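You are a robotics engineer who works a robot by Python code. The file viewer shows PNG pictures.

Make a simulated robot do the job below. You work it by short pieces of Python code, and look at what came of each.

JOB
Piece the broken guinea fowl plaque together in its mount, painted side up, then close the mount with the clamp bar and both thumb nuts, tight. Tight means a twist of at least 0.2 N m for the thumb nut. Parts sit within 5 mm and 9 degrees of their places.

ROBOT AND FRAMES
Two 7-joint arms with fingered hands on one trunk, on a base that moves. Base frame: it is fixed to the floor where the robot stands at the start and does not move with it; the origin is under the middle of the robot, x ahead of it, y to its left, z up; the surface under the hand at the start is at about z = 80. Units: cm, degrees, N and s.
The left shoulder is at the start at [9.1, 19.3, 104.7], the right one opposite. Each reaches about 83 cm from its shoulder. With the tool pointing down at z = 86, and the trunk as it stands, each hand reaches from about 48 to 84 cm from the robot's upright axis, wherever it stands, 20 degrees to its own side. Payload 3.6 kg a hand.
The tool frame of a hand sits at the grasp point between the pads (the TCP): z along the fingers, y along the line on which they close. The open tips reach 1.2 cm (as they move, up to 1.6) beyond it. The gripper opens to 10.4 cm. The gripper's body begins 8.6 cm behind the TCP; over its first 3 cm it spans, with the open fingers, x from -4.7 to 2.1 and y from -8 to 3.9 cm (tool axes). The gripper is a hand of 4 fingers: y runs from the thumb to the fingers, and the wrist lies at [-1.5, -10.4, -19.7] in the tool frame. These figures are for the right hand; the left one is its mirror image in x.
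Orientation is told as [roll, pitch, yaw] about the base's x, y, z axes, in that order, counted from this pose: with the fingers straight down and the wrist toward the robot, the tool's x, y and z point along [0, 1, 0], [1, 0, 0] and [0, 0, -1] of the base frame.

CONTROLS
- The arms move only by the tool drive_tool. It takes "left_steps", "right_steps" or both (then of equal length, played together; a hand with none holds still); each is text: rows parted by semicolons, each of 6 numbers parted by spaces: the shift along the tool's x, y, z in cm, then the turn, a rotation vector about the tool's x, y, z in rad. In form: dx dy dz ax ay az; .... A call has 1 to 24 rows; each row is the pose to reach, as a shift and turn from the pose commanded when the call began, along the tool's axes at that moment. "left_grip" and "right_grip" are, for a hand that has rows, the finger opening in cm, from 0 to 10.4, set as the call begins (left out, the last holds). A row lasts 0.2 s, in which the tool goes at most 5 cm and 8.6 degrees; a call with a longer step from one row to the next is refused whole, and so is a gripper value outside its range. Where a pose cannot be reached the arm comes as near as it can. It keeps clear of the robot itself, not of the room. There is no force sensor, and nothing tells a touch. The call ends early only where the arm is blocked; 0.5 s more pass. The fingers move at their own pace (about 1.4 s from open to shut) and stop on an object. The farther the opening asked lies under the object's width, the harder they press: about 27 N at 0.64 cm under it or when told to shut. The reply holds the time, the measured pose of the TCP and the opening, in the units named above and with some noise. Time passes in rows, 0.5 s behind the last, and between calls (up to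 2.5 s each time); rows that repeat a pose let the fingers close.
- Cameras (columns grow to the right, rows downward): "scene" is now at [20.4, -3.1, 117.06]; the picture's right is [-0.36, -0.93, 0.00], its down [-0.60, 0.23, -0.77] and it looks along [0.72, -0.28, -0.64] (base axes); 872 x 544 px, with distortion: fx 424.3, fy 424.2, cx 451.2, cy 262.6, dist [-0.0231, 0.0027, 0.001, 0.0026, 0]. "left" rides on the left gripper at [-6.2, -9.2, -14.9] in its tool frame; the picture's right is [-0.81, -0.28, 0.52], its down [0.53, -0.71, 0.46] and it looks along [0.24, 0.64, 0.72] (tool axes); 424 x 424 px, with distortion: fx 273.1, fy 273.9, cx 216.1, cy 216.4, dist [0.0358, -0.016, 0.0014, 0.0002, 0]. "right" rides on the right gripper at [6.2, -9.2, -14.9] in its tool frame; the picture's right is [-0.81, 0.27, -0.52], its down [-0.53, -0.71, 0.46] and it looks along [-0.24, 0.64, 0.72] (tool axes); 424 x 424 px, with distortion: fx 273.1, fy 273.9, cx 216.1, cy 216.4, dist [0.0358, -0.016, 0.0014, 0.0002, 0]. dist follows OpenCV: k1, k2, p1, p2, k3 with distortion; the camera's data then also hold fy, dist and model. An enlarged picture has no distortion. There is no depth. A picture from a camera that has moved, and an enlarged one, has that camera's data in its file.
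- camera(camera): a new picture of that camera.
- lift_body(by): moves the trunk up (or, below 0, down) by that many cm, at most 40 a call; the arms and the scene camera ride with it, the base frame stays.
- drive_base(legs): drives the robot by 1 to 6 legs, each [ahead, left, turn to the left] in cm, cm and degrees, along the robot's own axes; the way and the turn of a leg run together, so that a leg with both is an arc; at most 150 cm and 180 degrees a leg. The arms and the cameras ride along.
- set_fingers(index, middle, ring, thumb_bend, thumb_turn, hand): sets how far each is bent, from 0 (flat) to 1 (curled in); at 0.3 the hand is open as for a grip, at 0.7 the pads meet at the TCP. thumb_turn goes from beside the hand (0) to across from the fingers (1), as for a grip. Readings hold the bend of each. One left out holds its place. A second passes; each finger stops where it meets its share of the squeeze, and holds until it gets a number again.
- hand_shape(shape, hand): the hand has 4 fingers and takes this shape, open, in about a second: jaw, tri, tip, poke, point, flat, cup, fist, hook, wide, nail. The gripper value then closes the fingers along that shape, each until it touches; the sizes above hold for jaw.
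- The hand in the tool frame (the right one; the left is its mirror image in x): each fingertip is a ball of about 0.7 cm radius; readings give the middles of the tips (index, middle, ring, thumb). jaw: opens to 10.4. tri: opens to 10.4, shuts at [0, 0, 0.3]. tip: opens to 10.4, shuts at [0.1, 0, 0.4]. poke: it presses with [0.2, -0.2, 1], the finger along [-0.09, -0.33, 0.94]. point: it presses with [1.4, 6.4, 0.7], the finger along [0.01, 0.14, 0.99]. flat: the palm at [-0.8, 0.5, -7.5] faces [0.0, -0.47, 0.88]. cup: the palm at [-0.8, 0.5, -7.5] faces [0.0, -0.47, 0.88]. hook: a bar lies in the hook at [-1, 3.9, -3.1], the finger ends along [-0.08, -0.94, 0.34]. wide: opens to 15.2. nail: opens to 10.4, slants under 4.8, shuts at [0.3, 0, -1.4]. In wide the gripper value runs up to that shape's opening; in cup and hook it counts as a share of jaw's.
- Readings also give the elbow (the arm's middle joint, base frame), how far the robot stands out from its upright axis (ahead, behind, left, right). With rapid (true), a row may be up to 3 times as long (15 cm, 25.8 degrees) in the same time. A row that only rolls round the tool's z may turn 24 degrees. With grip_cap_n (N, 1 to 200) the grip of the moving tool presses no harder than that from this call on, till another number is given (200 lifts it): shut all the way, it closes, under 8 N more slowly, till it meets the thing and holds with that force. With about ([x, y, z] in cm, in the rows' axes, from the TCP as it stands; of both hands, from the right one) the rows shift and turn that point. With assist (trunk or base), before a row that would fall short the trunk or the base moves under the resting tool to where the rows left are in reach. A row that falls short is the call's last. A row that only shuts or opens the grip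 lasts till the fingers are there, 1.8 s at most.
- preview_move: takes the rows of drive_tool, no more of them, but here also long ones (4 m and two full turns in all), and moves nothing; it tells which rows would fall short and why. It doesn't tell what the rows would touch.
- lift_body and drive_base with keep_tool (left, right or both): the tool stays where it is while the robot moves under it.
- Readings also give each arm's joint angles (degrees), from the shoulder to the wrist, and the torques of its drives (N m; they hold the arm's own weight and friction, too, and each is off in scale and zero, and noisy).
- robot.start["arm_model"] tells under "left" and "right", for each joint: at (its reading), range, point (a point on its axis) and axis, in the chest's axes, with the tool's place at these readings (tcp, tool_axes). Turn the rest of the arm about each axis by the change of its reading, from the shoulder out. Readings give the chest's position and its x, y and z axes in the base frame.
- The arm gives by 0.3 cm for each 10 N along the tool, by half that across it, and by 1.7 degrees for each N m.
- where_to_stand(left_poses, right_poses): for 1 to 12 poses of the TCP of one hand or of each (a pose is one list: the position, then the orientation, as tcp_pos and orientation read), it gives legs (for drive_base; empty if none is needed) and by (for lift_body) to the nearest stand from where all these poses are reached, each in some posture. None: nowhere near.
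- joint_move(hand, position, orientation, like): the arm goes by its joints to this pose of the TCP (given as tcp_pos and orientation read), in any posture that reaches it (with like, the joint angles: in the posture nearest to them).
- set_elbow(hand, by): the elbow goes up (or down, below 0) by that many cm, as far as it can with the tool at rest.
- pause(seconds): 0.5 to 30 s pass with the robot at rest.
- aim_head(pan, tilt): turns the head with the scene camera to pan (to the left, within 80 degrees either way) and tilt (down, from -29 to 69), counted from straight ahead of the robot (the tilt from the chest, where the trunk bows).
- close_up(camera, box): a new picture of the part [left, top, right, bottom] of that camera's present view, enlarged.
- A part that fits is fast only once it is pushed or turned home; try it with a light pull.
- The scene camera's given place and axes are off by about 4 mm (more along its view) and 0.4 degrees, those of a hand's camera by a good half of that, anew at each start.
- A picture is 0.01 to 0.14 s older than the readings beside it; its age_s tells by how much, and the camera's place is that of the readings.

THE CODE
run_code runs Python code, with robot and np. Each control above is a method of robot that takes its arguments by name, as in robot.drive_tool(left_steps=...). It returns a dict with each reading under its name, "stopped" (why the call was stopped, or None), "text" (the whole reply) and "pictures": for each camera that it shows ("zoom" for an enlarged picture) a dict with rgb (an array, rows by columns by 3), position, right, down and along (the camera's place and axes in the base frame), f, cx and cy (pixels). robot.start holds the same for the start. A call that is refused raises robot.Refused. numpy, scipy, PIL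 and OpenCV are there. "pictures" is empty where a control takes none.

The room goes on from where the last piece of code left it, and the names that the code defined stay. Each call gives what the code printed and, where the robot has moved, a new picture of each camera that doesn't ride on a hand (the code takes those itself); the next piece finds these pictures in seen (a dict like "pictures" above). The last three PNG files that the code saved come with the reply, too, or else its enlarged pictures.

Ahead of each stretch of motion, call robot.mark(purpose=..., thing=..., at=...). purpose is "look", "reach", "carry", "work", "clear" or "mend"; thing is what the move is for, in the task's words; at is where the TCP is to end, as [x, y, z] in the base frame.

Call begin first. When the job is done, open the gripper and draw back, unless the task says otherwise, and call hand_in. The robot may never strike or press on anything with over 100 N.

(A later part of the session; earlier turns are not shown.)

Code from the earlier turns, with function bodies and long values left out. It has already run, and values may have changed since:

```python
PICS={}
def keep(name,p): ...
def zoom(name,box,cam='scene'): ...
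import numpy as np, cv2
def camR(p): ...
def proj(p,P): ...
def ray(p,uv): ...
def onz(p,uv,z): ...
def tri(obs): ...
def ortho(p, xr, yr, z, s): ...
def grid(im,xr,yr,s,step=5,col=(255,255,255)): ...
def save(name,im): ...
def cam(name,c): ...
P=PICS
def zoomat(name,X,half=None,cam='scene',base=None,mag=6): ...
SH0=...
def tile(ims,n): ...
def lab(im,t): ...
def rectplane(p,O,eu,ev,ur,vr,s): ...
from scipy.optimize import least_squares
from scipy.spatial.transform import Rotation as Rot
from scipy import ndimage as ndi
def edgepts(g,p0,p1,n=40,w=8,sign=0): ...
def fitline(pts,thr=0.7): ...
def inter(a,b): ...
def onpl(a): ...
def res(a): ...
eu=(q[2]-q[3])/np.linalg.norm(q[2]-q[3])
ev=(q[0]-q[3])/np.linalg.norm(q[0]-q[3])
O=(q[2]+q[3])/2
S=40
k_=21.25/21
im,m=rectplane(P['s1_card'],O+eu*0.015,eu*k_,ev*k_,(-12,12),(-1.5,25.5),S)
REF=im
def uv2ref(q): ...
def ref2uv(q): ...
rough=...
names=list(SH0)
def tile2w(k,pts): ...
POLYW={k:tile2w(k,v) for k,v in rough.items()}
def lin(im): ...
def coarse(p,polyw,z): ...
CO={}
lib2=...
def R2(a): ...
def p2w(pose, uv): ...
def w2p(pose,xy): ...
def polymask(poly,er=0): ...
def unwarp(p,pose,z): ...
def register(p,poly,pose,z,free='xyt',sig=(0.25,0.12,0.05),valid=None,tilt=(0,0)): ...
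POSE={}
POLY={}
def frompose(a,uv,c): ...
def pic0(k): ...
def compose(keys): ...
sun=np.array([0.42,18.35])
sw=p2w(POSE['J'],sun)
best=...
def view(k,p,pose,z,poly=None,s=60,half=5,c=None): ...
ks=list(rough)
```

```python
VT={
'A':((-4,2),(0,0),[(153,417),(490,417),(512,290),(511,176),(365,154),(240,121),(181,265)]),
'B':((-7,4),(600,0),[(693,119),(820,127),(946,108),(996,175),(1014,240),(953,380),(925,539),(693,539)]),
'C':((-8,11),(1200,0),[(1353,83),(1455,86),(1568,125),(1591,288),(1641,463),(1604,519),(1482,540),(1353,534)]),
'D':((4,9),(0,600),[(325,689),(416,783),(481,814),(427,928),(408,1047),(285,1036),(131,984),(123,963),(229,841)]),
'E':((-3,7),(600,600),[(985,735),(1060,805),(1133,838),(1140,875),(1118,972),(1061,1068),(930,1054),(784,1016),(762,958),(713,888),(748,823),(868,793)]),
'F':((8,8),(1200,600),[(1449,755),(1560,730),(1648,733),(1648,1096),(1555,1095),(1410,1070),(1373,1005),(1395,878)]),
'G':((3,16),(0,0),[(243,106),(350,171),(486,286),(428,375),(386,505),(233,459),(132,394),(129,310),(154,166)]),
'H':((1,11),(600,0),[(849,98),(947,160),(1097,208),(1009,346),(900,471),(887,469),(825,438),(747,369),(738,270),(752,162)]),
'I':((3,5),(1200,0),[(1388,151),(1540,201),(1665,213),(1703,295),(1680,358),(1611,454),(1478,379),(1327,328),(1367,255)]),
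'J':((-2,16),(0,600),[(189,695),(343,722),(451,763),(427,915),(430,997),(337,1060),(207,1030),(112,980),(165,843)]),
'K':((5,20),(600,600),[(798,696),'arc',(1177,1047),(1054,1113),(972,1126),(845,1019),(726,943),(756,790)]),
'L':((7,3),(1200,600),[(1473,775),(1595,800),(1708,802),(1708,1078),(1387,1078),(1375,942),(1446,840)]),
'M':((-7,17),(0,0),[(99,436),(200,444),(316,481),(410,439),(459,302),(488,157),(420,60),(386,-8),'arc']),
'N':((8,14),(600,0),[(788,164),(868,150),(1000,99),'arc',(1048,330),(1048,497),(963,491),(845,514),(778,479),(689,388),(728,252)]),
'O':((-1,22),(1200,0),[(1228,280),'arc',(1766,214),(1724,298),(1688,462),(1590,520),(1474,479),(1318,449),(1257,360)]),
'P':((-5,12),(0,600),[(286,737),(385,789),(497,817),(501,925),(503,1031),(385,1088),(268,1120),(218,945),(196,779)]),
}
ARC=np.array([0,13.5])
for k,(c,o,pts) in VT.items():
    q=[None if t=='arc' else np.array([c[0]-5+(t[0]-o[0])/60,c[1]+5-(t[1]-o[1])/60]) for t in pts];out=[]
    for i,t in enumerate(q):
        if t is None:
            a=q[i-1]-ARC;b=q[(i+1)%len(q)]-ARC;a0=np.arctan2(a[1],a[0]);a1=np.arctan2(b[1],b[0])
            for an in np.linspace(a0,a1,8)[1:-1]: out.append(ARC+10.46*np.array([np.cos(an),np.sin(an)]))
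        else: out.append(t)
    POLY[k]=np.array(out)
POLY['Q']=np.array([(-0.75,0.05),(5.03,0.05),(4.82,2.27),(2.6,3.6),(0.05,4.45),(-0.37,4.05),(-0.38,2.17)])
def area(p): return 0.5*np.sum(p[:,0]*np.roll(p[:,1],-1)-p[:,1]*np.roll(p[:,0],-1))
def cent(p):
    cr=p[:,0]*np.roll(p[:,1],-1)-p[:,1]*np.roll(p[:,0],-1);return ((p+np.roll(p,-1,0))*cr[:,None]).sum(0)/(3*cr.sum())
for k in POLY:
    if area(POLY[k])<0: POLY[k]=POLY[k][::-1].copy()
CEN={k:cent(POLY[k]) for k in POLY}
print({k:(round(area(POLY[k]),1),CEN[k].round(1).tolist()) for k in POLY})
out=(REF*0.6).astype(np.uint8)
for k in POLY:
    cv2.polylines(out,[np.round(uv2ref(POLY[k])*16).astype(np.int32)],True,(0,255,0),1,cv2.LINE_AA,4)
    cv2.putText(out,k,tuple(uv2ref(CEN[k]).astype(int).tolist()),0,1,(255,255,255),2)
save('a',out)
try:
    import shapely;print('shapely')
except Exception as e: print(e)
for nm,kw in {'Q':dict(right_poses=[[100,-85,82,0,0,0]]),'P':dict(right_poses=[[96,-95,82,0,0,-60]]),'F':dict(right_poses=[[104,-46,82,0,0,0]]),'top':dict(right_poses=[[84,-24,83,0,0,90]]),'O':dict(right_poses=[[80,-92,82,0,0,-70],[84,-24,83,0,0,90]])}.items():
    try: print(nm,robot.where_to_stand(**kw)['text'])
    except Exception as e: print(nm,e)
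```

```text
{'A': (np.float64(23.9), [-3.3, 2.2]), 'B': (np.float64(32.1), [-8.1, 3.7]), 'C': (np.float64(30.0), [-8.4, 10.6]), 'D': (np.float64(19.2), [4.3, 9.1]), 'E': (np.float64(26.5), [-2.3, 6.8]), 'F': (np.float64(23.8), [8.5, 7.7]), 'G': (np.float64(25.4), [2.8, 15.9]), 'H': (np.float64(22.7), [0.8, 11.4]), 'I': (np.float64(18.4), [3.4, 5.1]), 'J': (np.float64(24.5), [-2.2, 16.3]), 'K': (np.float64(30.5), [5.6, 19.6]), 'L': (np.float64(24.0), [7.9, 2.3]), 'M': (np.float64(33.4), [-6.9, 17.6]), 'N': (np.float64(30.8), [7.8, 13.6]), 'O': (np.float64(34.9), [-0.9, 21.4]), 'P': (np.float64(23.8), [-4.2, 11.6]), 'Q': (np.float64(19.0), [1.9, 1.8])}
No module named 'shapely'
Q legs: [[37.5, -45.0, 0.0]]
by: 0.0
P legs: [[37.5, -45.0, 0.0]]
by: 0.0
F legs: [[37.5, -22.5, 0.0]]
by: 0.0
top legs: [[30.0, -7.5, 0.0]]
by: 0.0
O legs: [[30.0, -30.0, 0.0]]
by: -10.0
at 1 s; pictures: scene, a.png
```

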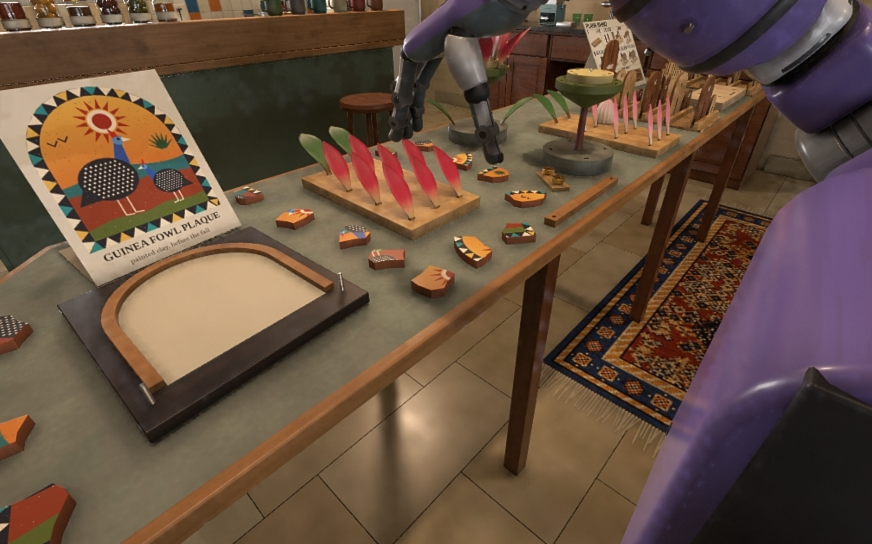

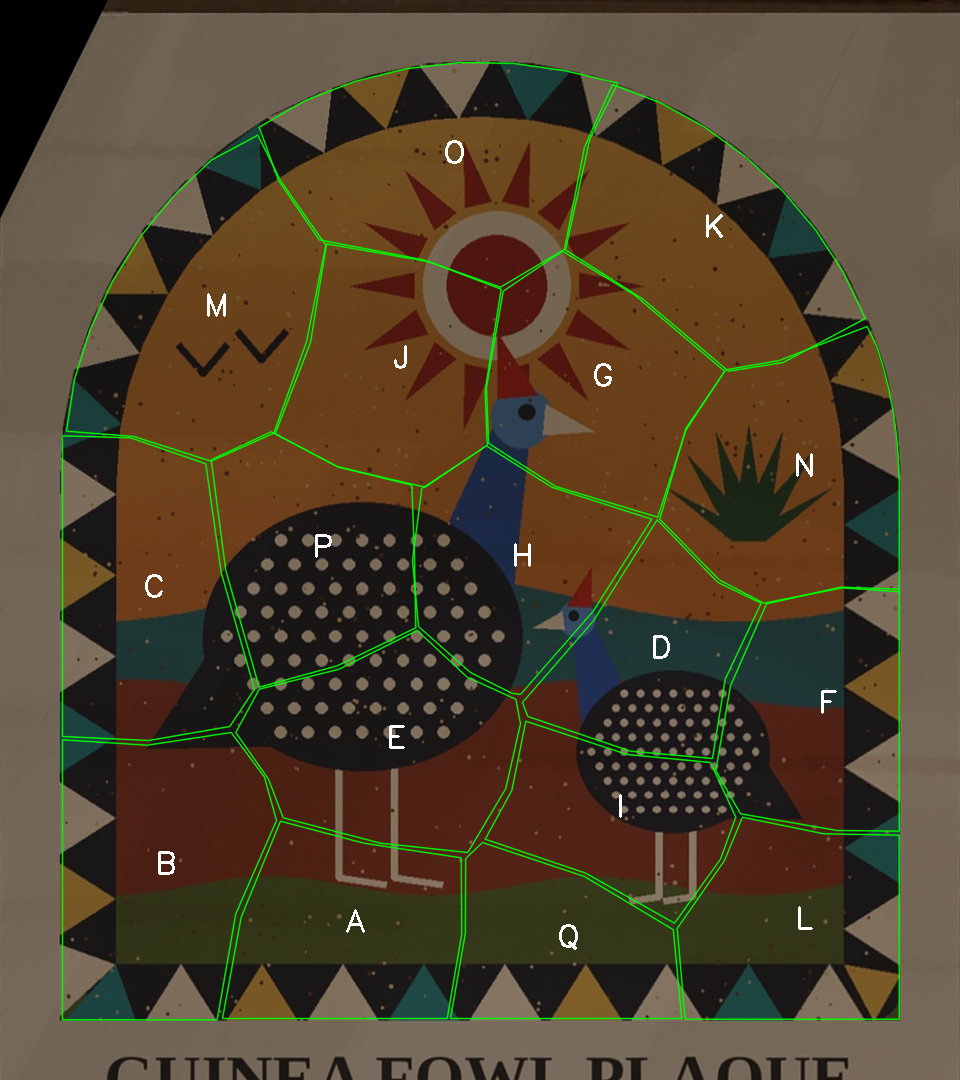

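```python
lib3=r'''
CAL={'scene':np.zeros(6),'left':np.zeros(6),'right':np.zeros(6)}
CAMOF={}
def camof(name): return CAMOF.get(name,{'s':'scene','l':'left','r':'right'}[name[0]])
def fix(p,c):
    R=camR(p);q=dict(p);q['position']=p['position']+c[3:]@R
    R=Rot.from_rotvec(np.radians(c[:3])).as_matrix()@R
    q['right'],q['down'],q['along']=R;return q
def PC(name): return fix(PICS[name],CAL[camof(name)])
def fitpts(r,k,uv):
    c=POLY[k].mean(0);d=(uv-c)*r['s'];w=np.stack([d[...,1],-d[...,0]],-1)@R2(r['pose'][2]).T
    return np.concatenate([w+r['c'],(r['z']+w[...,0]*r['tilt'][0]+w[...,1]*r['tilt'][1])[...,None]],-1)
def keyuv(k): return CEN[k]+np.array([[1.5,1.5],[-1.5,1.5],[-1.5,-1.5],[1.5,-1.5]])
'''
open('lib3.py','w').write(lib3);exec(lib3)
OBS=[]
def addobs(name,k,pose=None,z=81.5,tag=None,stand=0,minscore=0.85):
    p=PC(name);r=register(p,POLY[k],POSE[k] if pose is None else pose,z,free='xyt',sig=(0.4,0.2,0.1))
    if r is None or r['frac']<0.6: return None
    r=register(p,POLY[k],r['pose'],z,free='xytsab',sig=(0.05,))
    print(name,k,r['c'].round(2),round(r['pose'][2],2),'s',round(r['s'],4),r['tilt'].round(3),'score',round(r['score'],3),round(r['frac'],2))
    if r['score']>minscore: OBS.append(dict(name=name,k=k,tag=tag or k,stand=stand,px=proj(p,fitpts(r,k,keyuv(k)))))
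    return r
for n,ks in {'s0_L1':'AB','s0_L2':'CDE','s0_R1':'FGHI','s0_right':'HIJKLMN','s0_card':'FG'}.items():
    for k in ks: addobs(n,k)
for k in 'FGHIJKLMN': addobs('s1_'+k,k)
for k in 'ABCDE': addobs('l0_'+k,k)
for k in 'EFGIJLM': addobs('r0_'+k,k)
print(onz(P['s0'],(665,478),0),onz(P['s0'],(318,468),0),onz(P['s1'],(515,473),0),onz(P['s1'],(637,320),0))
```

```text
s0_L1 A [65.14 11.89] -145.25 s 1.0054 [-0.002 -0.001] score 0.892 1.0
s0_L1 B [56.03  0.56] -14.4 s 1.01 [ 0.003 -0.004] score 0.998 1.0
s0_L2 C [76.97 10.3 ] -180.11 s 1.0044 [ 0.004 -0.   ] score 0.997 1.0
s0_L2 D [69.11  1.78] -79.49 s 1.01 [-0.001 -0.003] score 0.994 1.0
s0_L2 E [89.08 -2.72] -95.03 s 1.0088 [ 0.002 -0.002] score 0.979 1.0
s0_R1 F [104.36 -46.16] -358.03 s 1.0116 [ 0.002 -0.   ] score 0.968 1.0
s0_R1 G [ 86.76 -46.62] -134.68 s 1.0131 [-0.002  0.002] score 0.981 1.0
s0_R1 H [ 72.57 -49.05] -189.5 s 1.0112 [ 0.001 -0.002] score 0.983 1.0
s0_R1 I [ 62.21 -47.02] -209.19 s 1.0113 [ 0.001 -0.001] score 0.985 1.0
s0_right H [ 72.59 -49.06] -189.49 s 1.011 [ 0.001 -0.002] score 0.971 1.0
s0_right I [ 62.23 -47.03] -209.22 s 1.0118 [ 0.001 -0.001] score 0.974 1.0
s0_right J [ 51.83 -46.83] -69.2 s 0.995 [ 0.006 -0.004] score 0.975 1.0
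s0_right K [ 53.02 -57.47] -254.28 s 1.0048 [ 0.006 -0.003] score 0.993 1.0
s0_right L [ 50.4  -67.99] -42.2 s 1.0105 [0.003 0.   ] score 0.992 0.99
s0_right M [ 56.19 -82.52] -106.83 s 1.0132 [-0.002 -0.001] score 0.977 1.0
s0_right N [ 69.44 -88.78] -278.48 s 1.0108 [-0.    -0.001] score 0.958 1.0
s0_card F [104.37 -46.17] -357.98 s 1.0119 [0.003 0.   ] score 0.955 1.0
s0_card G [ 86.77 -46.63] -134.67 s 1.0132 [-0.002  0.002] score 0.976 1.0
s1_F F [104.26 -45.82] -358.08 s 1.0097 [ 0.001 -0.002] score 0.987 1.0
s1_G G [ 86.73 -46.29] -134.69 s 1.01 [-0.001  0.001] score 0.993 1.0
s1_H H [ 72.61 -48.73] -189.56 s 1.0089 [-0.    -0.002] score 0.984 1.0
s1_I I [ 62.28 -46.7 ] -209.18 s 1.0075 [ 0.002 -0.002] score 0.99 1.0
s1_J J [ 51.91 -46.55] -69.2 s 0.9712 [ 0.012 -0.011] score 0.945 1.0
s1_K K [ 53.1 -57.1] -254.38 s 1.006 [ 0.003 -0.004] score 0.997 1.0
s1_L L [ 50.49 -67.61] -42.31 s 1.0079 [ 0.003 -0.002] score 0.998 0.99
s1_M M [ 56.27 -82.09] -106.83 s 1.0106 [-0.001 -0.002] score 0.99 1.0
s1_N N [ 69.45 -88.29] -278.46 s 1.0086 [-0.    -0.001] score 0.985 1.0
l0_A A [65.07 11.99] -144.9 s 0.9981 [-0.011 -0.004] score 0.895 1.0
l0_B B [56.12  0.68] -13.96 s 1.0021 [ 0.003 -0.006] score 0.998 1.0
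l0_C C [76.78 10.49] -179.69 s 0.9953 [0.004 0.001] score 0.998 1.0
l0_D D [69.07  1.99] -79.08 s 0.9997 [-0.004 -0.003] score 0.996 1.0
l0_E E [88.81 -2.33] -94.59 s 0.9992 [ 0.    -0.002] score 0.992 1.0
r0_E E [88.25 -3.3 ] -94.53 s 0.9853 [ 0.006 -0.007] score 0.981 1.0
r0_F F [103.91 -45.62] -357.54 s 0.9876 [ 0.009 -0.005] score 0.968 1.0
r0_G G [ 86.56 -46.24] -134.13 s 0.9958 [ 0.002 -0.004] score 0.989 1.0
r0_I I [ 62.43 -46.84] -208.68 s 0.9908 [ 0.005 -0.005] score 0.994 1.0
r0_J J [ 52.25 -46.74] -68.61 s 0.9839 [0.014 0.004] score 0.986 1.0
r0_L L [ 51.04 -67.53] -41.78 s 0.9927 [ 0.008 -0.005] score 0.998 0.99
r0_M M [ 56.88 -81.81] -106.35 s 0.9971 [-0.001 -0.005] score 0.985 1.0
[[ 46.08610799 -74.48143779   0.        ]] [[ 8.23311388e+01  1.21894943e+01 -1.42108547e-14]] [[ 4.61463134e+01 -7.33087777e+01 -1.42108547e-14]] [[  40.22481925 -163.54285586    0.        ]]
at 1 s; pictures: none, as the robot has not moved
```

```python
lib2=lib2.replace("Rb=bl(ref);A=np.c_[Rb,np.ones(len(Rb))];Ap=np.linalg.pinv(A)",
"Rb=bl(ref);A=np.c_[Rb,np.ones(len(Rb))]\n        if sg<0.11:\n            du=(UV[mk]-c)/3;lum=Rb.sum(1,keepdims=True);A=np.c_[A,lum*du,lum*du**2,lum*du[:,:1]*du[:,1:],du]\n        Ap=np.linalg.pinv(A)")
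open('lib2.py','w').write(lib2);exec(lib2)
import io,contextlib
OBS.clear()
with contextlib.redirect_stdout(io.StringIO()):
    for n,ks in {'s0_L1':'AB','s0_L2':'CDE','s0_R1':'FGHI','s0_right':'JKLMN'}.items():
        for k in ks: addobs(n,k)
    for k in 'FGHIJKLMN': addobs('s1_'+k,k)
    for k in 'ABCDE': addobs('l0_'+k,k)
    for k in 'EFGIJLM': addobs('r0_'+k,k)
def bundle(OBS,verbose=True,zprior=(81.6,1.0)):
    tags=sorted({o['tag'] for o in OBS});kof={o['tag']:o['k'] for o in OBS}
    x0=[np.concatenate([CAL[c] for c in ('scene','left','right')]),[81.6,1.0]]
    for t in tags:
        o=[o for o in OBS if o['tag']==t][0];w=onz(PC(o['name']),o['px'],81.6)[:,:2];d=w[0]+w[1]-w[2]-w[3]
        x0.append([*w.mean(0),np.degrees(np.arctan2(d[1],d[0]))])
    x0=np.concatenate(x0)
    def f(x,rep=False):
        cal=dict(zip(('scene','left','right'),x[:18].reshape(3,6)));z,sc=x[18:20];r=[]
        for o in OBS:
            q=x[20+3*tags.index(o['tag']):][:3];d=(keyuv(o['k'])-CEN[o['k']])*sc
            w=np.c_[np.stack([d[:,1],-d[:,0]],-1)@R2(q[2]).T+q[:2],np.full(4,z)]
            p=fix(PICS[o['name']],cal[camof(o['name'])]);e=(proj(p,w)-o['px'])/p['f']*np.linalg.norm(w[0]-p['position'])
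            m=e.mean(0);r+= [m/0.02,((e-m)/0.008).ravel()]
            if rep: print(o['name'],o['tag'],m.round(3),np.abs(e-m).max().round(3))
        r+=[x[0:3]/0.3,x[3:6]/np.array([.3,.3,.5]),x[6:9]/0.18,x[9:12]/0.2,x[12:15]/0.18,x[15:18]/0.2,[(z-zprior[0])/zprior[1],(sc-1)/0.005]]
        return np.concatenate(r)
    so=least_squares(f,x0,loss='soft_l1',f_scale=2)
    sd=np.sqrt(np.diag(np.linalg.inv(so.jac.T@so.jac)))
    if verbose: f(so.x,True)
    print(so.x[:18].reshape(3,6).round(3),'\nsd',sd[:18].reshape(3,6).round(2),so.x[18:20],sd[18:23])
    return so.x,tags
x,tags=bundle(OBS)
for i,c in enumerate(('scene','left','right')): CAL[c]=x[6*i:6*i+6].copy()
ZT=x[18]
```

```text
s0_L1 A [-0.     0.002] 0.006
s0_L1 B [-0.     0.004] 0.006
s0_L2 C [0.    0.001] 0.005
s0_L2 D [-0.004 -0.001] 0.004
s0_L2 E [0.005 0.001] 0.002
s0_R1 F [-0.003  0.002] 0.003
s0_R1 G [0.006 0.003] 0.006
s0_R1 H [ 0.002 -0.001] 0.003
s0_R1 I [ 0.    -0.003] 0.002
s0_right J [ 0.009 -0.007] 0.012
s0_right K [-0.003 -0.001] 0.016
s0_right L [-0.003  0.001] 0.008
s0_right M [-0.003  0.006] 0.013
s0_right N [-0.     0.003] 0.005
s1_F F [-0.01  -0.004] 0.002
s1_G G [-0.002 -0.002] 0.006
s1_H H [-0.001  0.007] 0.003
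s1_I I [0.008 0.   ] 0.001
s1_J J [-0.003 -0.003] 0.018
s1_K K [-0.    -0.005] 0.003
s1_L L [ 0.004 -0.002] 0.005
s1_M M [0.003 0.007] 0.007
s1_N N [-0.002 -0.01 ] 0.001
l0_A A [-0.002  0.003] 0.005
l0_B B [0.004 0.007] 0.006
l0_C C [-0.001 -0.005] 0.004
l0_D D [0.002 0.   ] 0.003
l0_E E [-0.002 -0.003] 0.003
r0_E E [-0.003 -0.   ] 0.005
r0_F F [0.008 0.012] 0.012
r0_G G [-0.005 -0.001] 0.006
r0_I I [-0.006 -0.004] 0.001
r0_J J [ 0.005 -0.009] 0.008
r0_L L [-0.001  0.001] 0.007
r0_M M [0.004 0.004] 0.01
[[ 0.088  0.323  0.186  0.079  0.058  0.636]
 [-0.068  0.046 -0.054  0.209  0.058  0.085]
 [ 0.134  0.303 -0.266 -0.007 -0.227 -0.335]] 
sd [[0.02 0.08 0.06 0.05 0.12 0.1 ]
 [0.09 0.1  0.09 0.13 0.11 0.12]
 [0.06 0.06 0.08 0.13 0.12 0.14]] [81.20369232  1.00258972] [0.21177956 0.00345285 0.18180636 0.12527238 0.12872642]
at 1 s; pictures: none, as the robot has not moved
```

```python
for nm,X in {'mL':(60.5,-11.5,82),'mR':(60.5,-36,82),'mT':(86,-24,82),'mTL':(79,-14,82),'mTR':(79,-34,82)}.items():
    zoomat('s1_'+nm,X,base=P['s1'])
    if nm!='mL': zoomat('r0_'+nm,X,cam='right',base=P['r0'],mag=5)
    if nm in('mL','mTL'): zoomat('l0_'+nm,X,cam='left',base=P['l0'],mag=5)
save('a',np.hstack([P['s1_mL']['rgb'],P['s1_mR']['rgb']]))
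save('b',cv2.resize(np.hstack([P['l0_mL']['rgb'],P['r0_mR']['rgb']]),None,fx=2,fy=2,interpolation=cv2.INTER_CUBIC))
save('c',np.hstack([P['s1_mT']['rgb'],P['s1_I']['rgb']]))
```

```text
at 1 s; pictures: a.png, b.png, c.png
```

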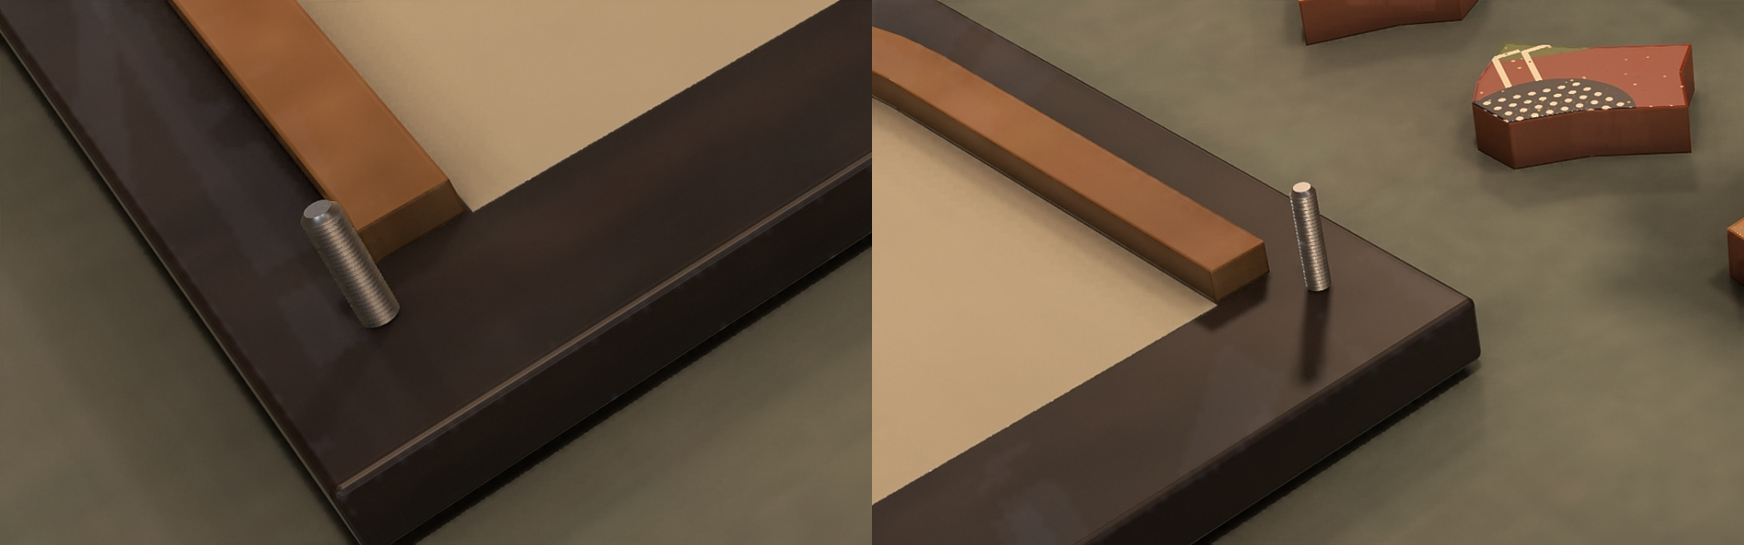

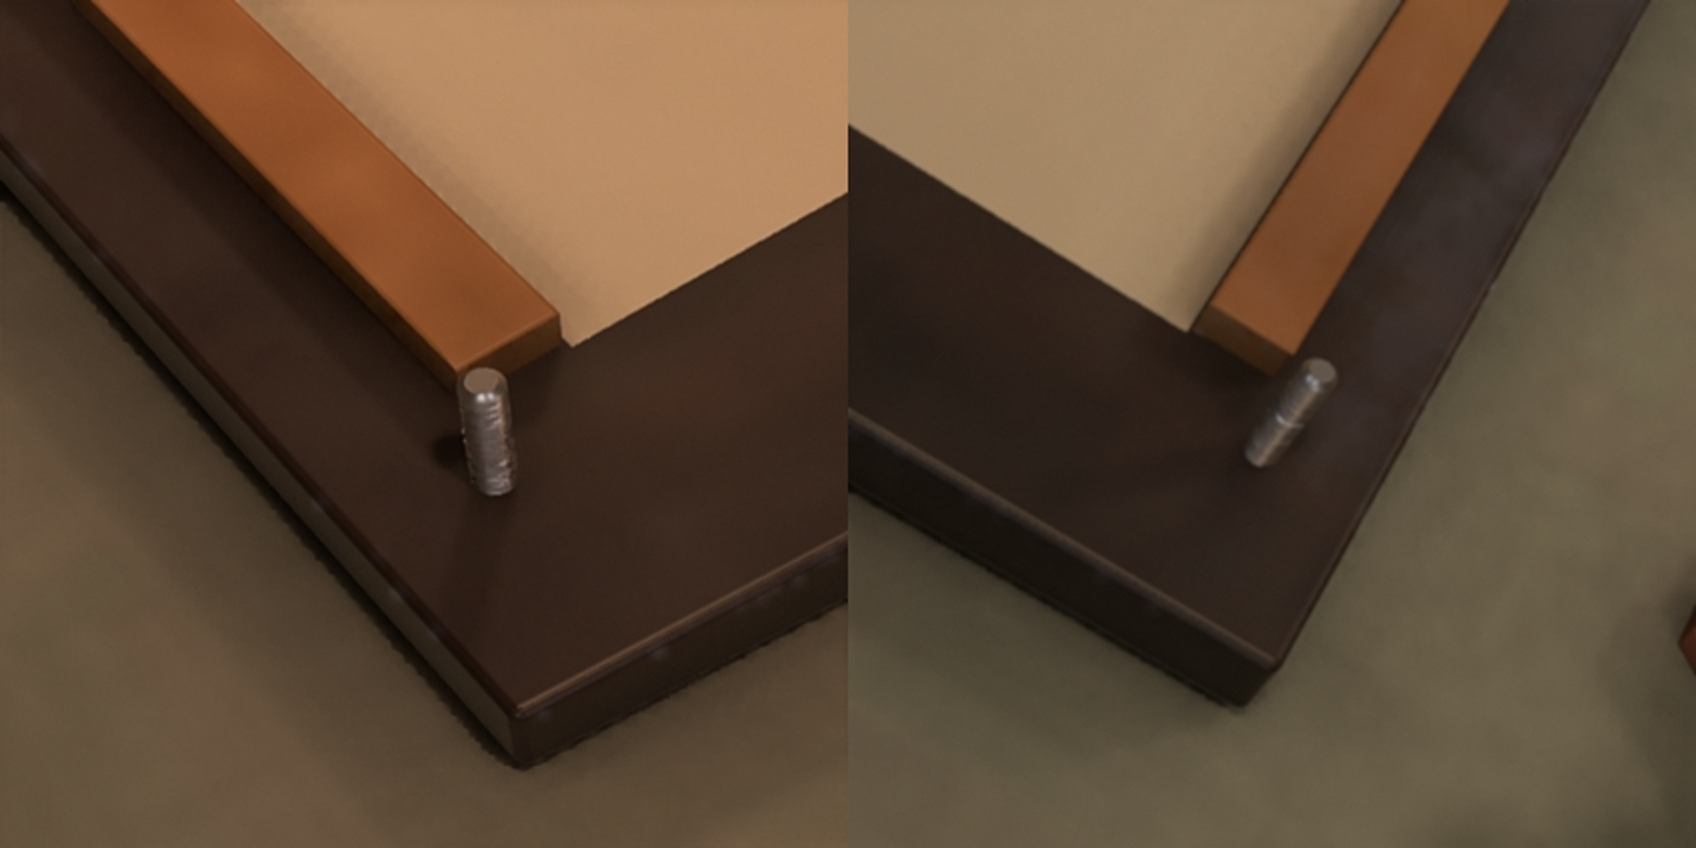

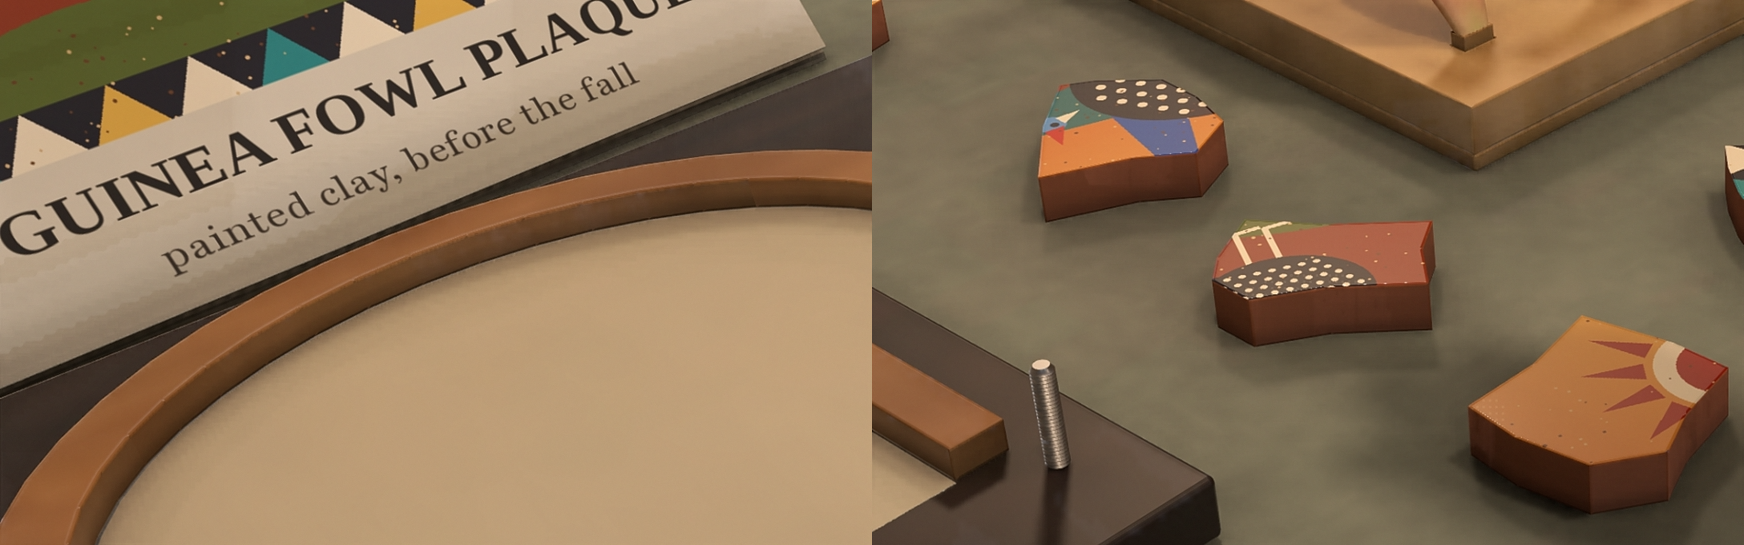

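```python
h2=lambda u,v,o=0:((u-o+.5)/2-.5,(v+.5)/2-.5)
MP={}
for n,obs in {
 'Lit':[('s1_mL',(447,179)),('l0_mL',h2(558,314))],
 'Lib':[('s1_mL',(466,209)),('l0_mL',h2(562,343))],
 'Lbeige':[('s1_mL',(473,212)),('l0_mL',h2(573,347))],
 'Lstud':[('s1_mL',(318,209)),('l0_mL',h2(482,381))],
 'Lstudb':[('s1_mL',(380,314)),('l0_mL',h2(496,481))],
 'Lcorner':[('s1_mL',(340,491)),('l0_mL',h2(520,712))],
 'Rit':[('s1_mR',(340,270)),('r0_mR',h2(1213,306,848))],
 'Rib':[('s1_mR',(345,301)),('r0_mR',h2(1194,331,848))],
 'Rot':[('s1_mR',(391,241)),('r0_mR',h2(1295,356,848))],
 'Rob':[('s1_mR',(397,270)),('r0_mR',h2(1274,377,848))],
 'Rbeige':[('s1_mR',(346,305)),('r0_mR',h2(1189,333,848))],
 'Rstud':[('s1_mR',(430,187)),('r0_mR',h2(1321,371,848))],
 'Rstudb':[('s1_mR',(446,285)),('r0_mR',h2(1260,455,848))],
 'Rcorner':[('s1_mR',(599,299)),('r0_mR',h2(1278,664,848))],
 'Rcornerb':[('s1_mR',(608,357)),('r0_mR',h2(1242,706,848))],
}.items():
    X,e=tri([(PC(k),np.array(uv,float)) for k,uv in obs]);MP[n]=X;print(n,X.round(2),e)
def drop(p,top,bot,ztop):
    X=onz(p,top,ztop)[0];v=ray(p,bot)[0];t=np.dot(X[:2]-p['position'][:2],v[:2])/np.dot(v[:2],v[:2]);return ztop-(p['position'][2]+t*v[2])
print('thick',drop(PC('s1_I'),(557,283),(560,329),ZT),drop(PC('s1_I'),(378,299),(383,346),ZT),drop(PC('s1_I'),(717,464),(719,513),ZT),drop(PC('s1_I'),(167,179),(174,221),ZT))
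xr=(54,94);yr=(-42,-6);s=25
save('a',np.hstack([grid(ortho(PC('s0_mount'),xr,yr,MP['Rit'][2],s),xr,yr,s),grid(ortho(PC('r0_mount'),xr,yr,MP['Rit'][2],s),xr,yr,s)]))
```

```text
Lit [ 61.52 -12.44  82.73] [array([-0.3,  0.4]), array([ 0.2, -0.2])]
Lib [ 61.53 -12.47  81.87] [array([-0.4,  0.6]), array([ 0.3, -0.3])]
Lbeige [ 61.4  -12.53  81.83] [array([-0.1,  0.1]), array([ 0., -0.])]
Lstud [ 60.22 -10.51  84.62] [array([ 0., -0.]), array([-0.,  0.])]
Lstudb [ 60.13 -10.48  81.93] [array([-0.9,  1.1]), array([ 0.5, -0.6])]
Lcorner [57.05 -8.62 81.67] [array([-0.1,  0.1]), array([ 0. , -0.1])]
Rit [ 61.39 -33.84  82.7 ] [array([0.6, 0.3]), array([ 0. , -0.5])]
Rib [ 61.4  -33.81  81.8 ] [array([0.7, 0.3]), array([ 0. , -0.5])]
Rot [ 61.44 -35.36  82.64] [array([1. , 0.4]), array([ 0. , -0.7])]
Rob [ 61.38 -35.3   81.87] [array([-0.2, -0.1]), array([-0. ,  0.2])]
Rbeige [ 61.34 -33.77  81.74] [array([0.2, 0.1]), array([ 0. , -0.2])]
Rstud [ 60.04 -35.72  84.62] [array([-0.1, -0. ]), array([-0. ,  0.1])]
Rstudb [ 60.05 -35.73  81.76] [array([1.6, 0.6]), array([ 0. , -1.2])]
Rcorner [ 56.88 -37.63  81.72] [array([-0.4, -0.1]), array([0. , 0.3])]
Rcornerb [ 56.88 -37.66  79.97] [array([-0.7, -0.2]), array([0. , 0.5])]
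thick 1.4756435264459213 1.4983896213455807 1.4873138730241493 1.4002714610560645
at 1 s; pictures: a.png
```

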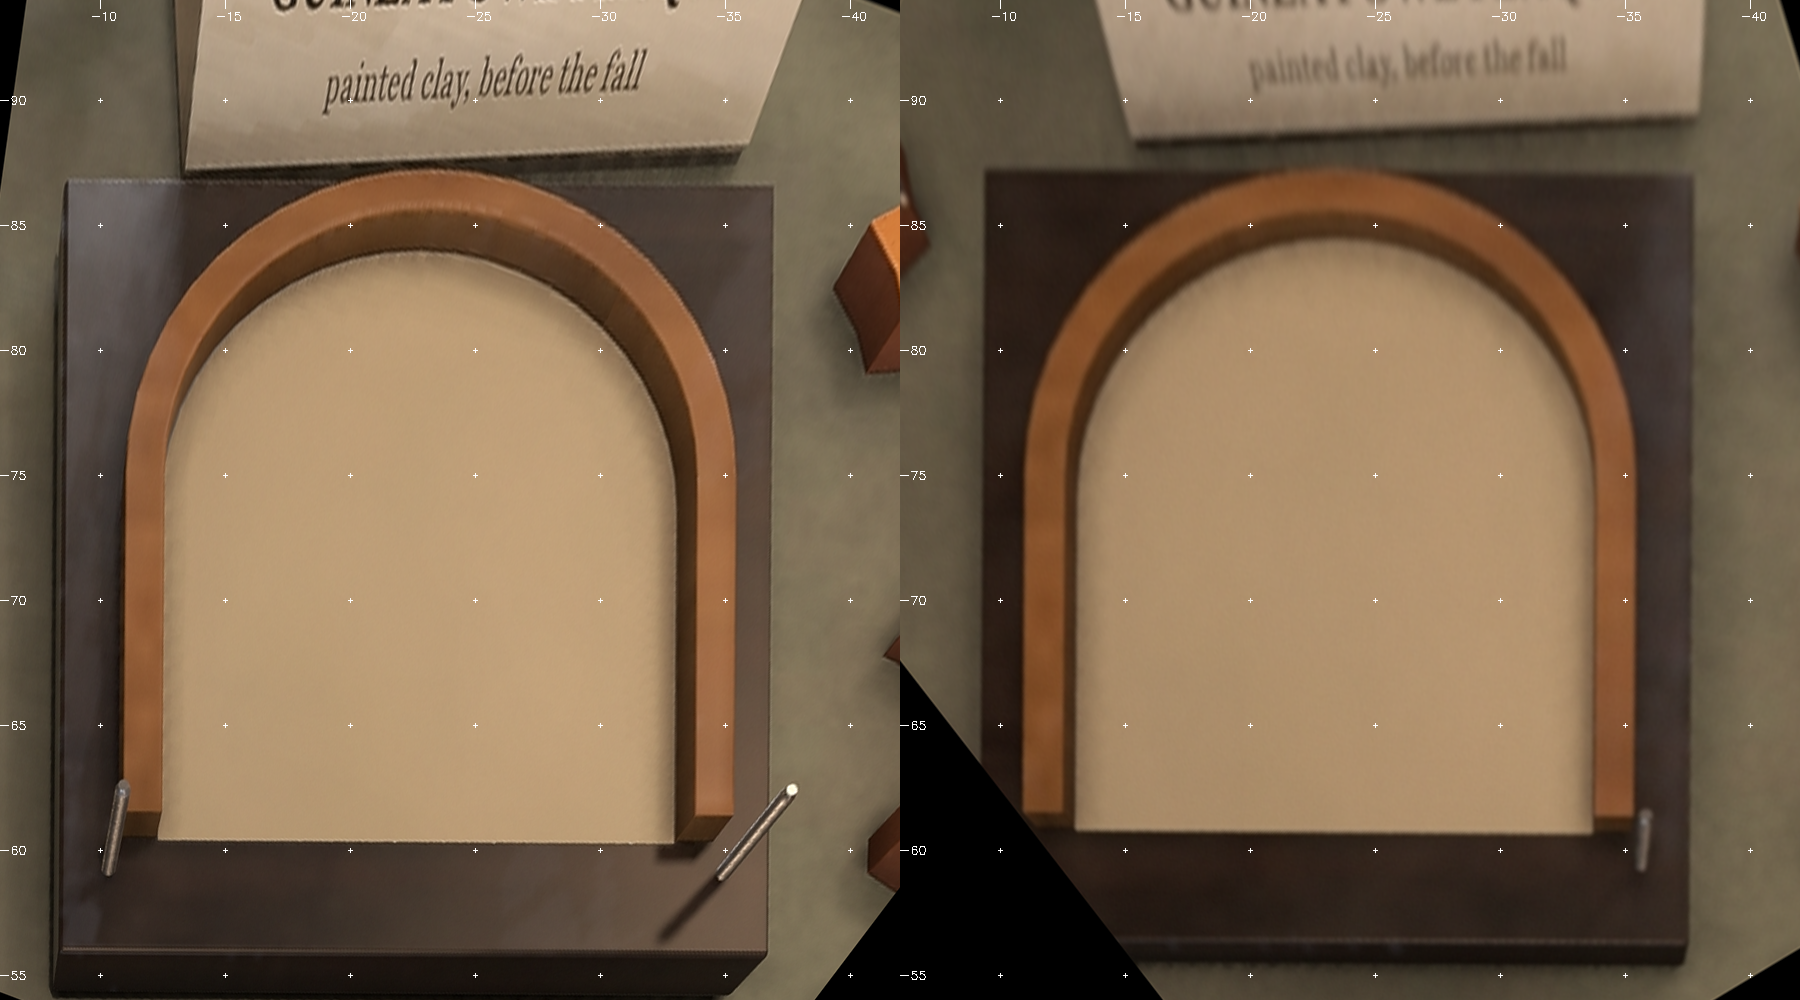

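```python
lib4=r'''
AM=robot.start['arm_model']
R0=np.array([[0,1,0],[1,0,0],[0,0,-1.]]).T
def ori2R(o): return Rot.from_euler('xyz',o,degrees=True).as_matrix()@R0
def R2ori(R): return Rot.from_matrix(R@R0.T).as_euler('xyz',degrees=True)
def Rz(a): return Rot.from_euler('z',a,degrees=True).as_matrix()
class Arm:
    def __init__(s,h):
        m=AM[h];s.h=h;s.q0=np.radians(m['at']);s.lim=np.radians(m['range']);s.pt=np.array(m['point'],float)
        s.ax=np.array(m['axis'],float);s.ax/=np.linalg.norm(s.ax,axis=1,keepdims=True)
        s.tcp=np.array(m['tcp'],float);u,_,vt=np.linalg.svd(np.array(m['tool_axes']).T);s.Rt=u@vt
        s.K=np.array([[[0,-a[2],a[1]],[a[2],0,-a[0]],[-a[1],a[0],0]] for a in s.ax]);s.K2=s.K@s.K
    def fk(s,q):
        q=np.atleast_2d(q);n=len(q);R=np.tile(np.eye(3),(n,1,1));t=np.zeros((n,3));pts=[];axs=[]
        for i in range(7):
            pts.append(R@s.pt[i]+t);axs.append(R@s.ax[i]);d=(q[:,i]-s.q0[i])[:,None,None]
            Ri=np.eye(3)+np.sin(d)*s.K[i]+(1-np.cos(d))*s.K2[i];ti=s.pt[i]-Ri@s.pt[i]
            t=t+np.einsum('nij,nj->ni',R,ti);R=R@Ri
        return R@s.tcp+t,R@s.Rt,np.stack(pts,1),np.stack(axs,1)
    def jac(s,q):
        p,R,pts,axs=s.fk(q);return p,R,pts,np.concatenate([np.cross(axs,p[:,None]-pts)/30,axs],2).transpose(0,2,1)
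    def ik(s,p,R,q,it=60,null=0.0):
        q=np.atleast_2d(q).copy();mid=s.lim.mean(1);hw=(s.lim[:,1]-s.lim[:,0])/2
        for k in range(it):
            pp,RR,pts,J=s.jac(q);e=np.c_[(p-pp)/30,Rot.from_matrix(R@RR.transpose(0,2,1)).as_rotvec()]
            Ji=J.transpose(0,2,1)@np.linalg.inv(J@J.transpose(0,2,1)+1e-3*np.eye(6));dq=np.einsum('nij,nj->ni',Ji,e)
            if null and k<it-8:
                g=-((q-mid)/hw)**7*null;dq+=g-np.einsum('nij,nj->ni',Ji@J,g)
            dq*=np.minimum(1,0.4/np.maximum(np.abs(dq).max(1,keepdims=True),1e-9));q=np.clip(q+dq,s.lim[:,0],s.lim[:,1])
        pp,RR,pts,axs=s.fk(q);err=np.linalg.norm(p-pp,axis=1)+20*np.linalg.norm(Rot.from_matrix(R@RR.transpose(0,2,1)).as_rotvec(),axis=1)
        return q,err,pts
    def margin(s,q): return np.degrees(np.minimum(q-s.lim[:,0],s.lim[:,1]-q)).min(-1)
ARM={h:Arm(h) for h in('left','right')}
CH0=np.array([7.82,-0.06,105.91]);CR0=np.array(robot.start['chest axes']).T
def chest(st): return Rz(st[2])@CH0+[st[0],st[1],0],Rz(st[2])@CR0
'''
open('lib4.py','w').write(lib4);exec(lib4)
for h in ARM:
    p,R,pts,_=ARM[h].fk(np.radians(robot.start[h+'_joint angles']));c=np.array(robot.start['chest position'])
    print(h,CR0@p[0]+c,R2ori(CR0@R[0]),(pts[0]@CR0.T+c).round(1))
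import time
t0=time.time()
A=ARM['right'];c,Rc=chest((0,0,0));rng=np.random.default_rng(0)
yaws=np.arange(-180,181,15)
seeds=np.radians([[37,95,35,112,93,-88,25],[60,60,30,90,90,-60,0],[90,40,50,90,-70,-90,-70],[60,70,0,80,0,60,0],[60,70,0,80,-90,60,90],[60,70,0,80,90,60,-90],[60,70,0,80,0,-60,90]])
for x in (35,45,55,65,75):
  for y in (20,0,-20,-40,-60):
    Rt=np.array([Rc.T@ori2R([0,0,a]) for a in yaws]);pt=Rc.T@(np.array([x,y,82.5])-c)
    q,e,pts=A.ik(pt,np.repeat(Rt,len(seeds),0),np.tile(seeds,(len(yaws),1)),null=0.3)
    el=pts[:,3]@Rc.T+c;ok=(e<0.1)&(el[:,2]>92)
    mg=np.where(ok,A.margin(q),-1).reshape(len(yaws),-1).max(1)
    print(x,y,''.join('#' if m>10 else '+' if m>=0 else '.' for m in mg))
print('      ',yaws,time.time()-t0)
```

```text
left [ 49.52249668   6.65329663 108.67026451] [ 0.09664269 -0.05994263 -0.02183171] [[  9.1  12.4 104.7]
 [  9.1  19.2 104.7]
 [ 17.1  23.7 106.4]
 [ 36.7  32.  112.2]
 [ 39.2  24.8 118.1]
 [ 39.1   8.1 128.4]
 [ 42.4   8.1 124. ]]
right [ 44.28162227 -39.46308006 105.03412376] [-0.0906033   0.0401677  -0.05399781] [[  9.1 -12.6 104.7]
 [  9.1 -19.4 104.7]
 [  9.1 -28.7 105.5]
 [ 11.4 -50.3 109.1]
 [ 19.2 -49.1 114.7]
 [ 33.9 -40.9 124.8]
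 [ 37.2 -40.9 120.4]]
35 20 +...........++##########+
35 0 #######..+++.....++######
35 -20 #####++.........++#######
35 -40 +...++++...++###########+
35 -60 ####################+####
45 20 ...........+##########+..
45 0 #######+#################
45 -20 #######+#++++++##########
45 -40 #+++#####################
45 -60 .################........
55 20 ...........+########.....
55 0 +..+++#################++
55 -20 +++++##################++
55 -40 +##++###############+...+
55 -60 ....###########..........
65 20 ............+++#+........
65 0 .......+###########......
65 -20 ....+##############......
65 -40 .....############........
65 -60 .......#####.............
75 20 .........................
75 0 ...........#####.........
75 -20 ........########.........
75 -40 ........+####............
75 -60 .........................
       [-180 -165 -150 -135 -120 -105  -90  -75  -60  -45  -30  -15    0   15
   30   45   60   75   90  105  120  135  150  165  180] 6.786715030670166
at 1 s; pictures: none, as the robot has not moved
```

```python
robot.mark(purpose="reach",thing="top shard of the plaque",at=[44.2,-39.4,105.0])
r=robot.hand_shape(shape='tri',hand='right');ST=r
print({k:r[k] for k in r if k.startswith('right_') or k=='time'})
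p=cam('r1','right');save('a',cv2.resize(p['rgb'],None,fx=2,fy=2,interpolation=cv2.INTER_CUBIC))
```

```text
{'time': 2.3, 'right_tcp_pos': [44.18, -39.37, 105.01], 'right_orientation': [0.1, 0.1, 0.0], 'right_opening': 10.19, 'right_shape': 'tri', 'right_bend': [0.31, 0.3, 0.93, 0.3, 0.97], 'right_fingertips': [[0.8, 5.85, 0.34], [-0.82, 5.94, 0.28], [-2.45, -0.75, -5.21], [0.02, -5.87, 0.21]], 'right_joint angles': [36.7, 94.8, 35.0, 112.0, 93.2, -87.8, 24.7], 'right_joint torques': [6.93, 12.41, 6.2, -1.19, -0.28, 0.57, 0.04], 'right_elbow': [11.2, -50.15, 108.75]}
at 2 s; pictures: scene, a.png
```

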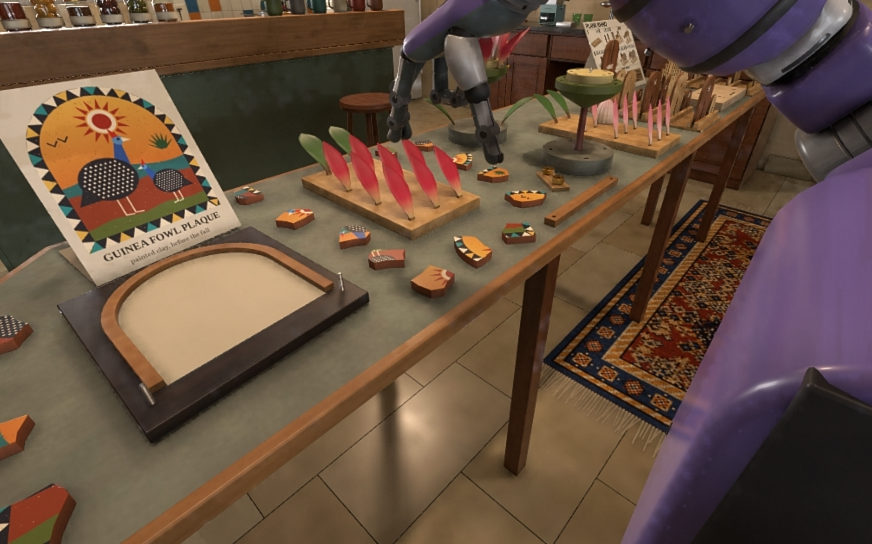

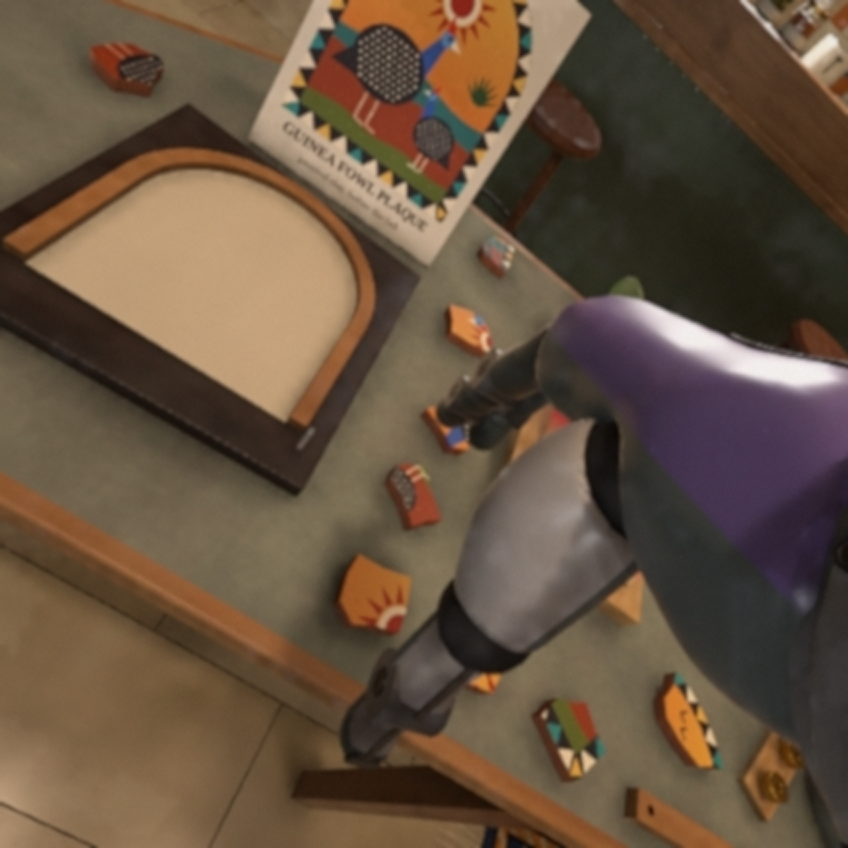

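```python
robot.mark(purpose="look",thing="room for the base under the table",at=[44.2,-39.4,105.0])
r=robot.aim_head(pan=-20,tilt=66);print(r['head pan, tilt'])
p=cam('s2','scene')
xr=(-20,100);yr=(-100,50);s=7
save('a',grid(ortho(PC('s2'),xr,yr,0,s),xr,yr,s,10))
```

```text
[-20.2, 65.9]
at 4 s; pictures: scene, a.png
```

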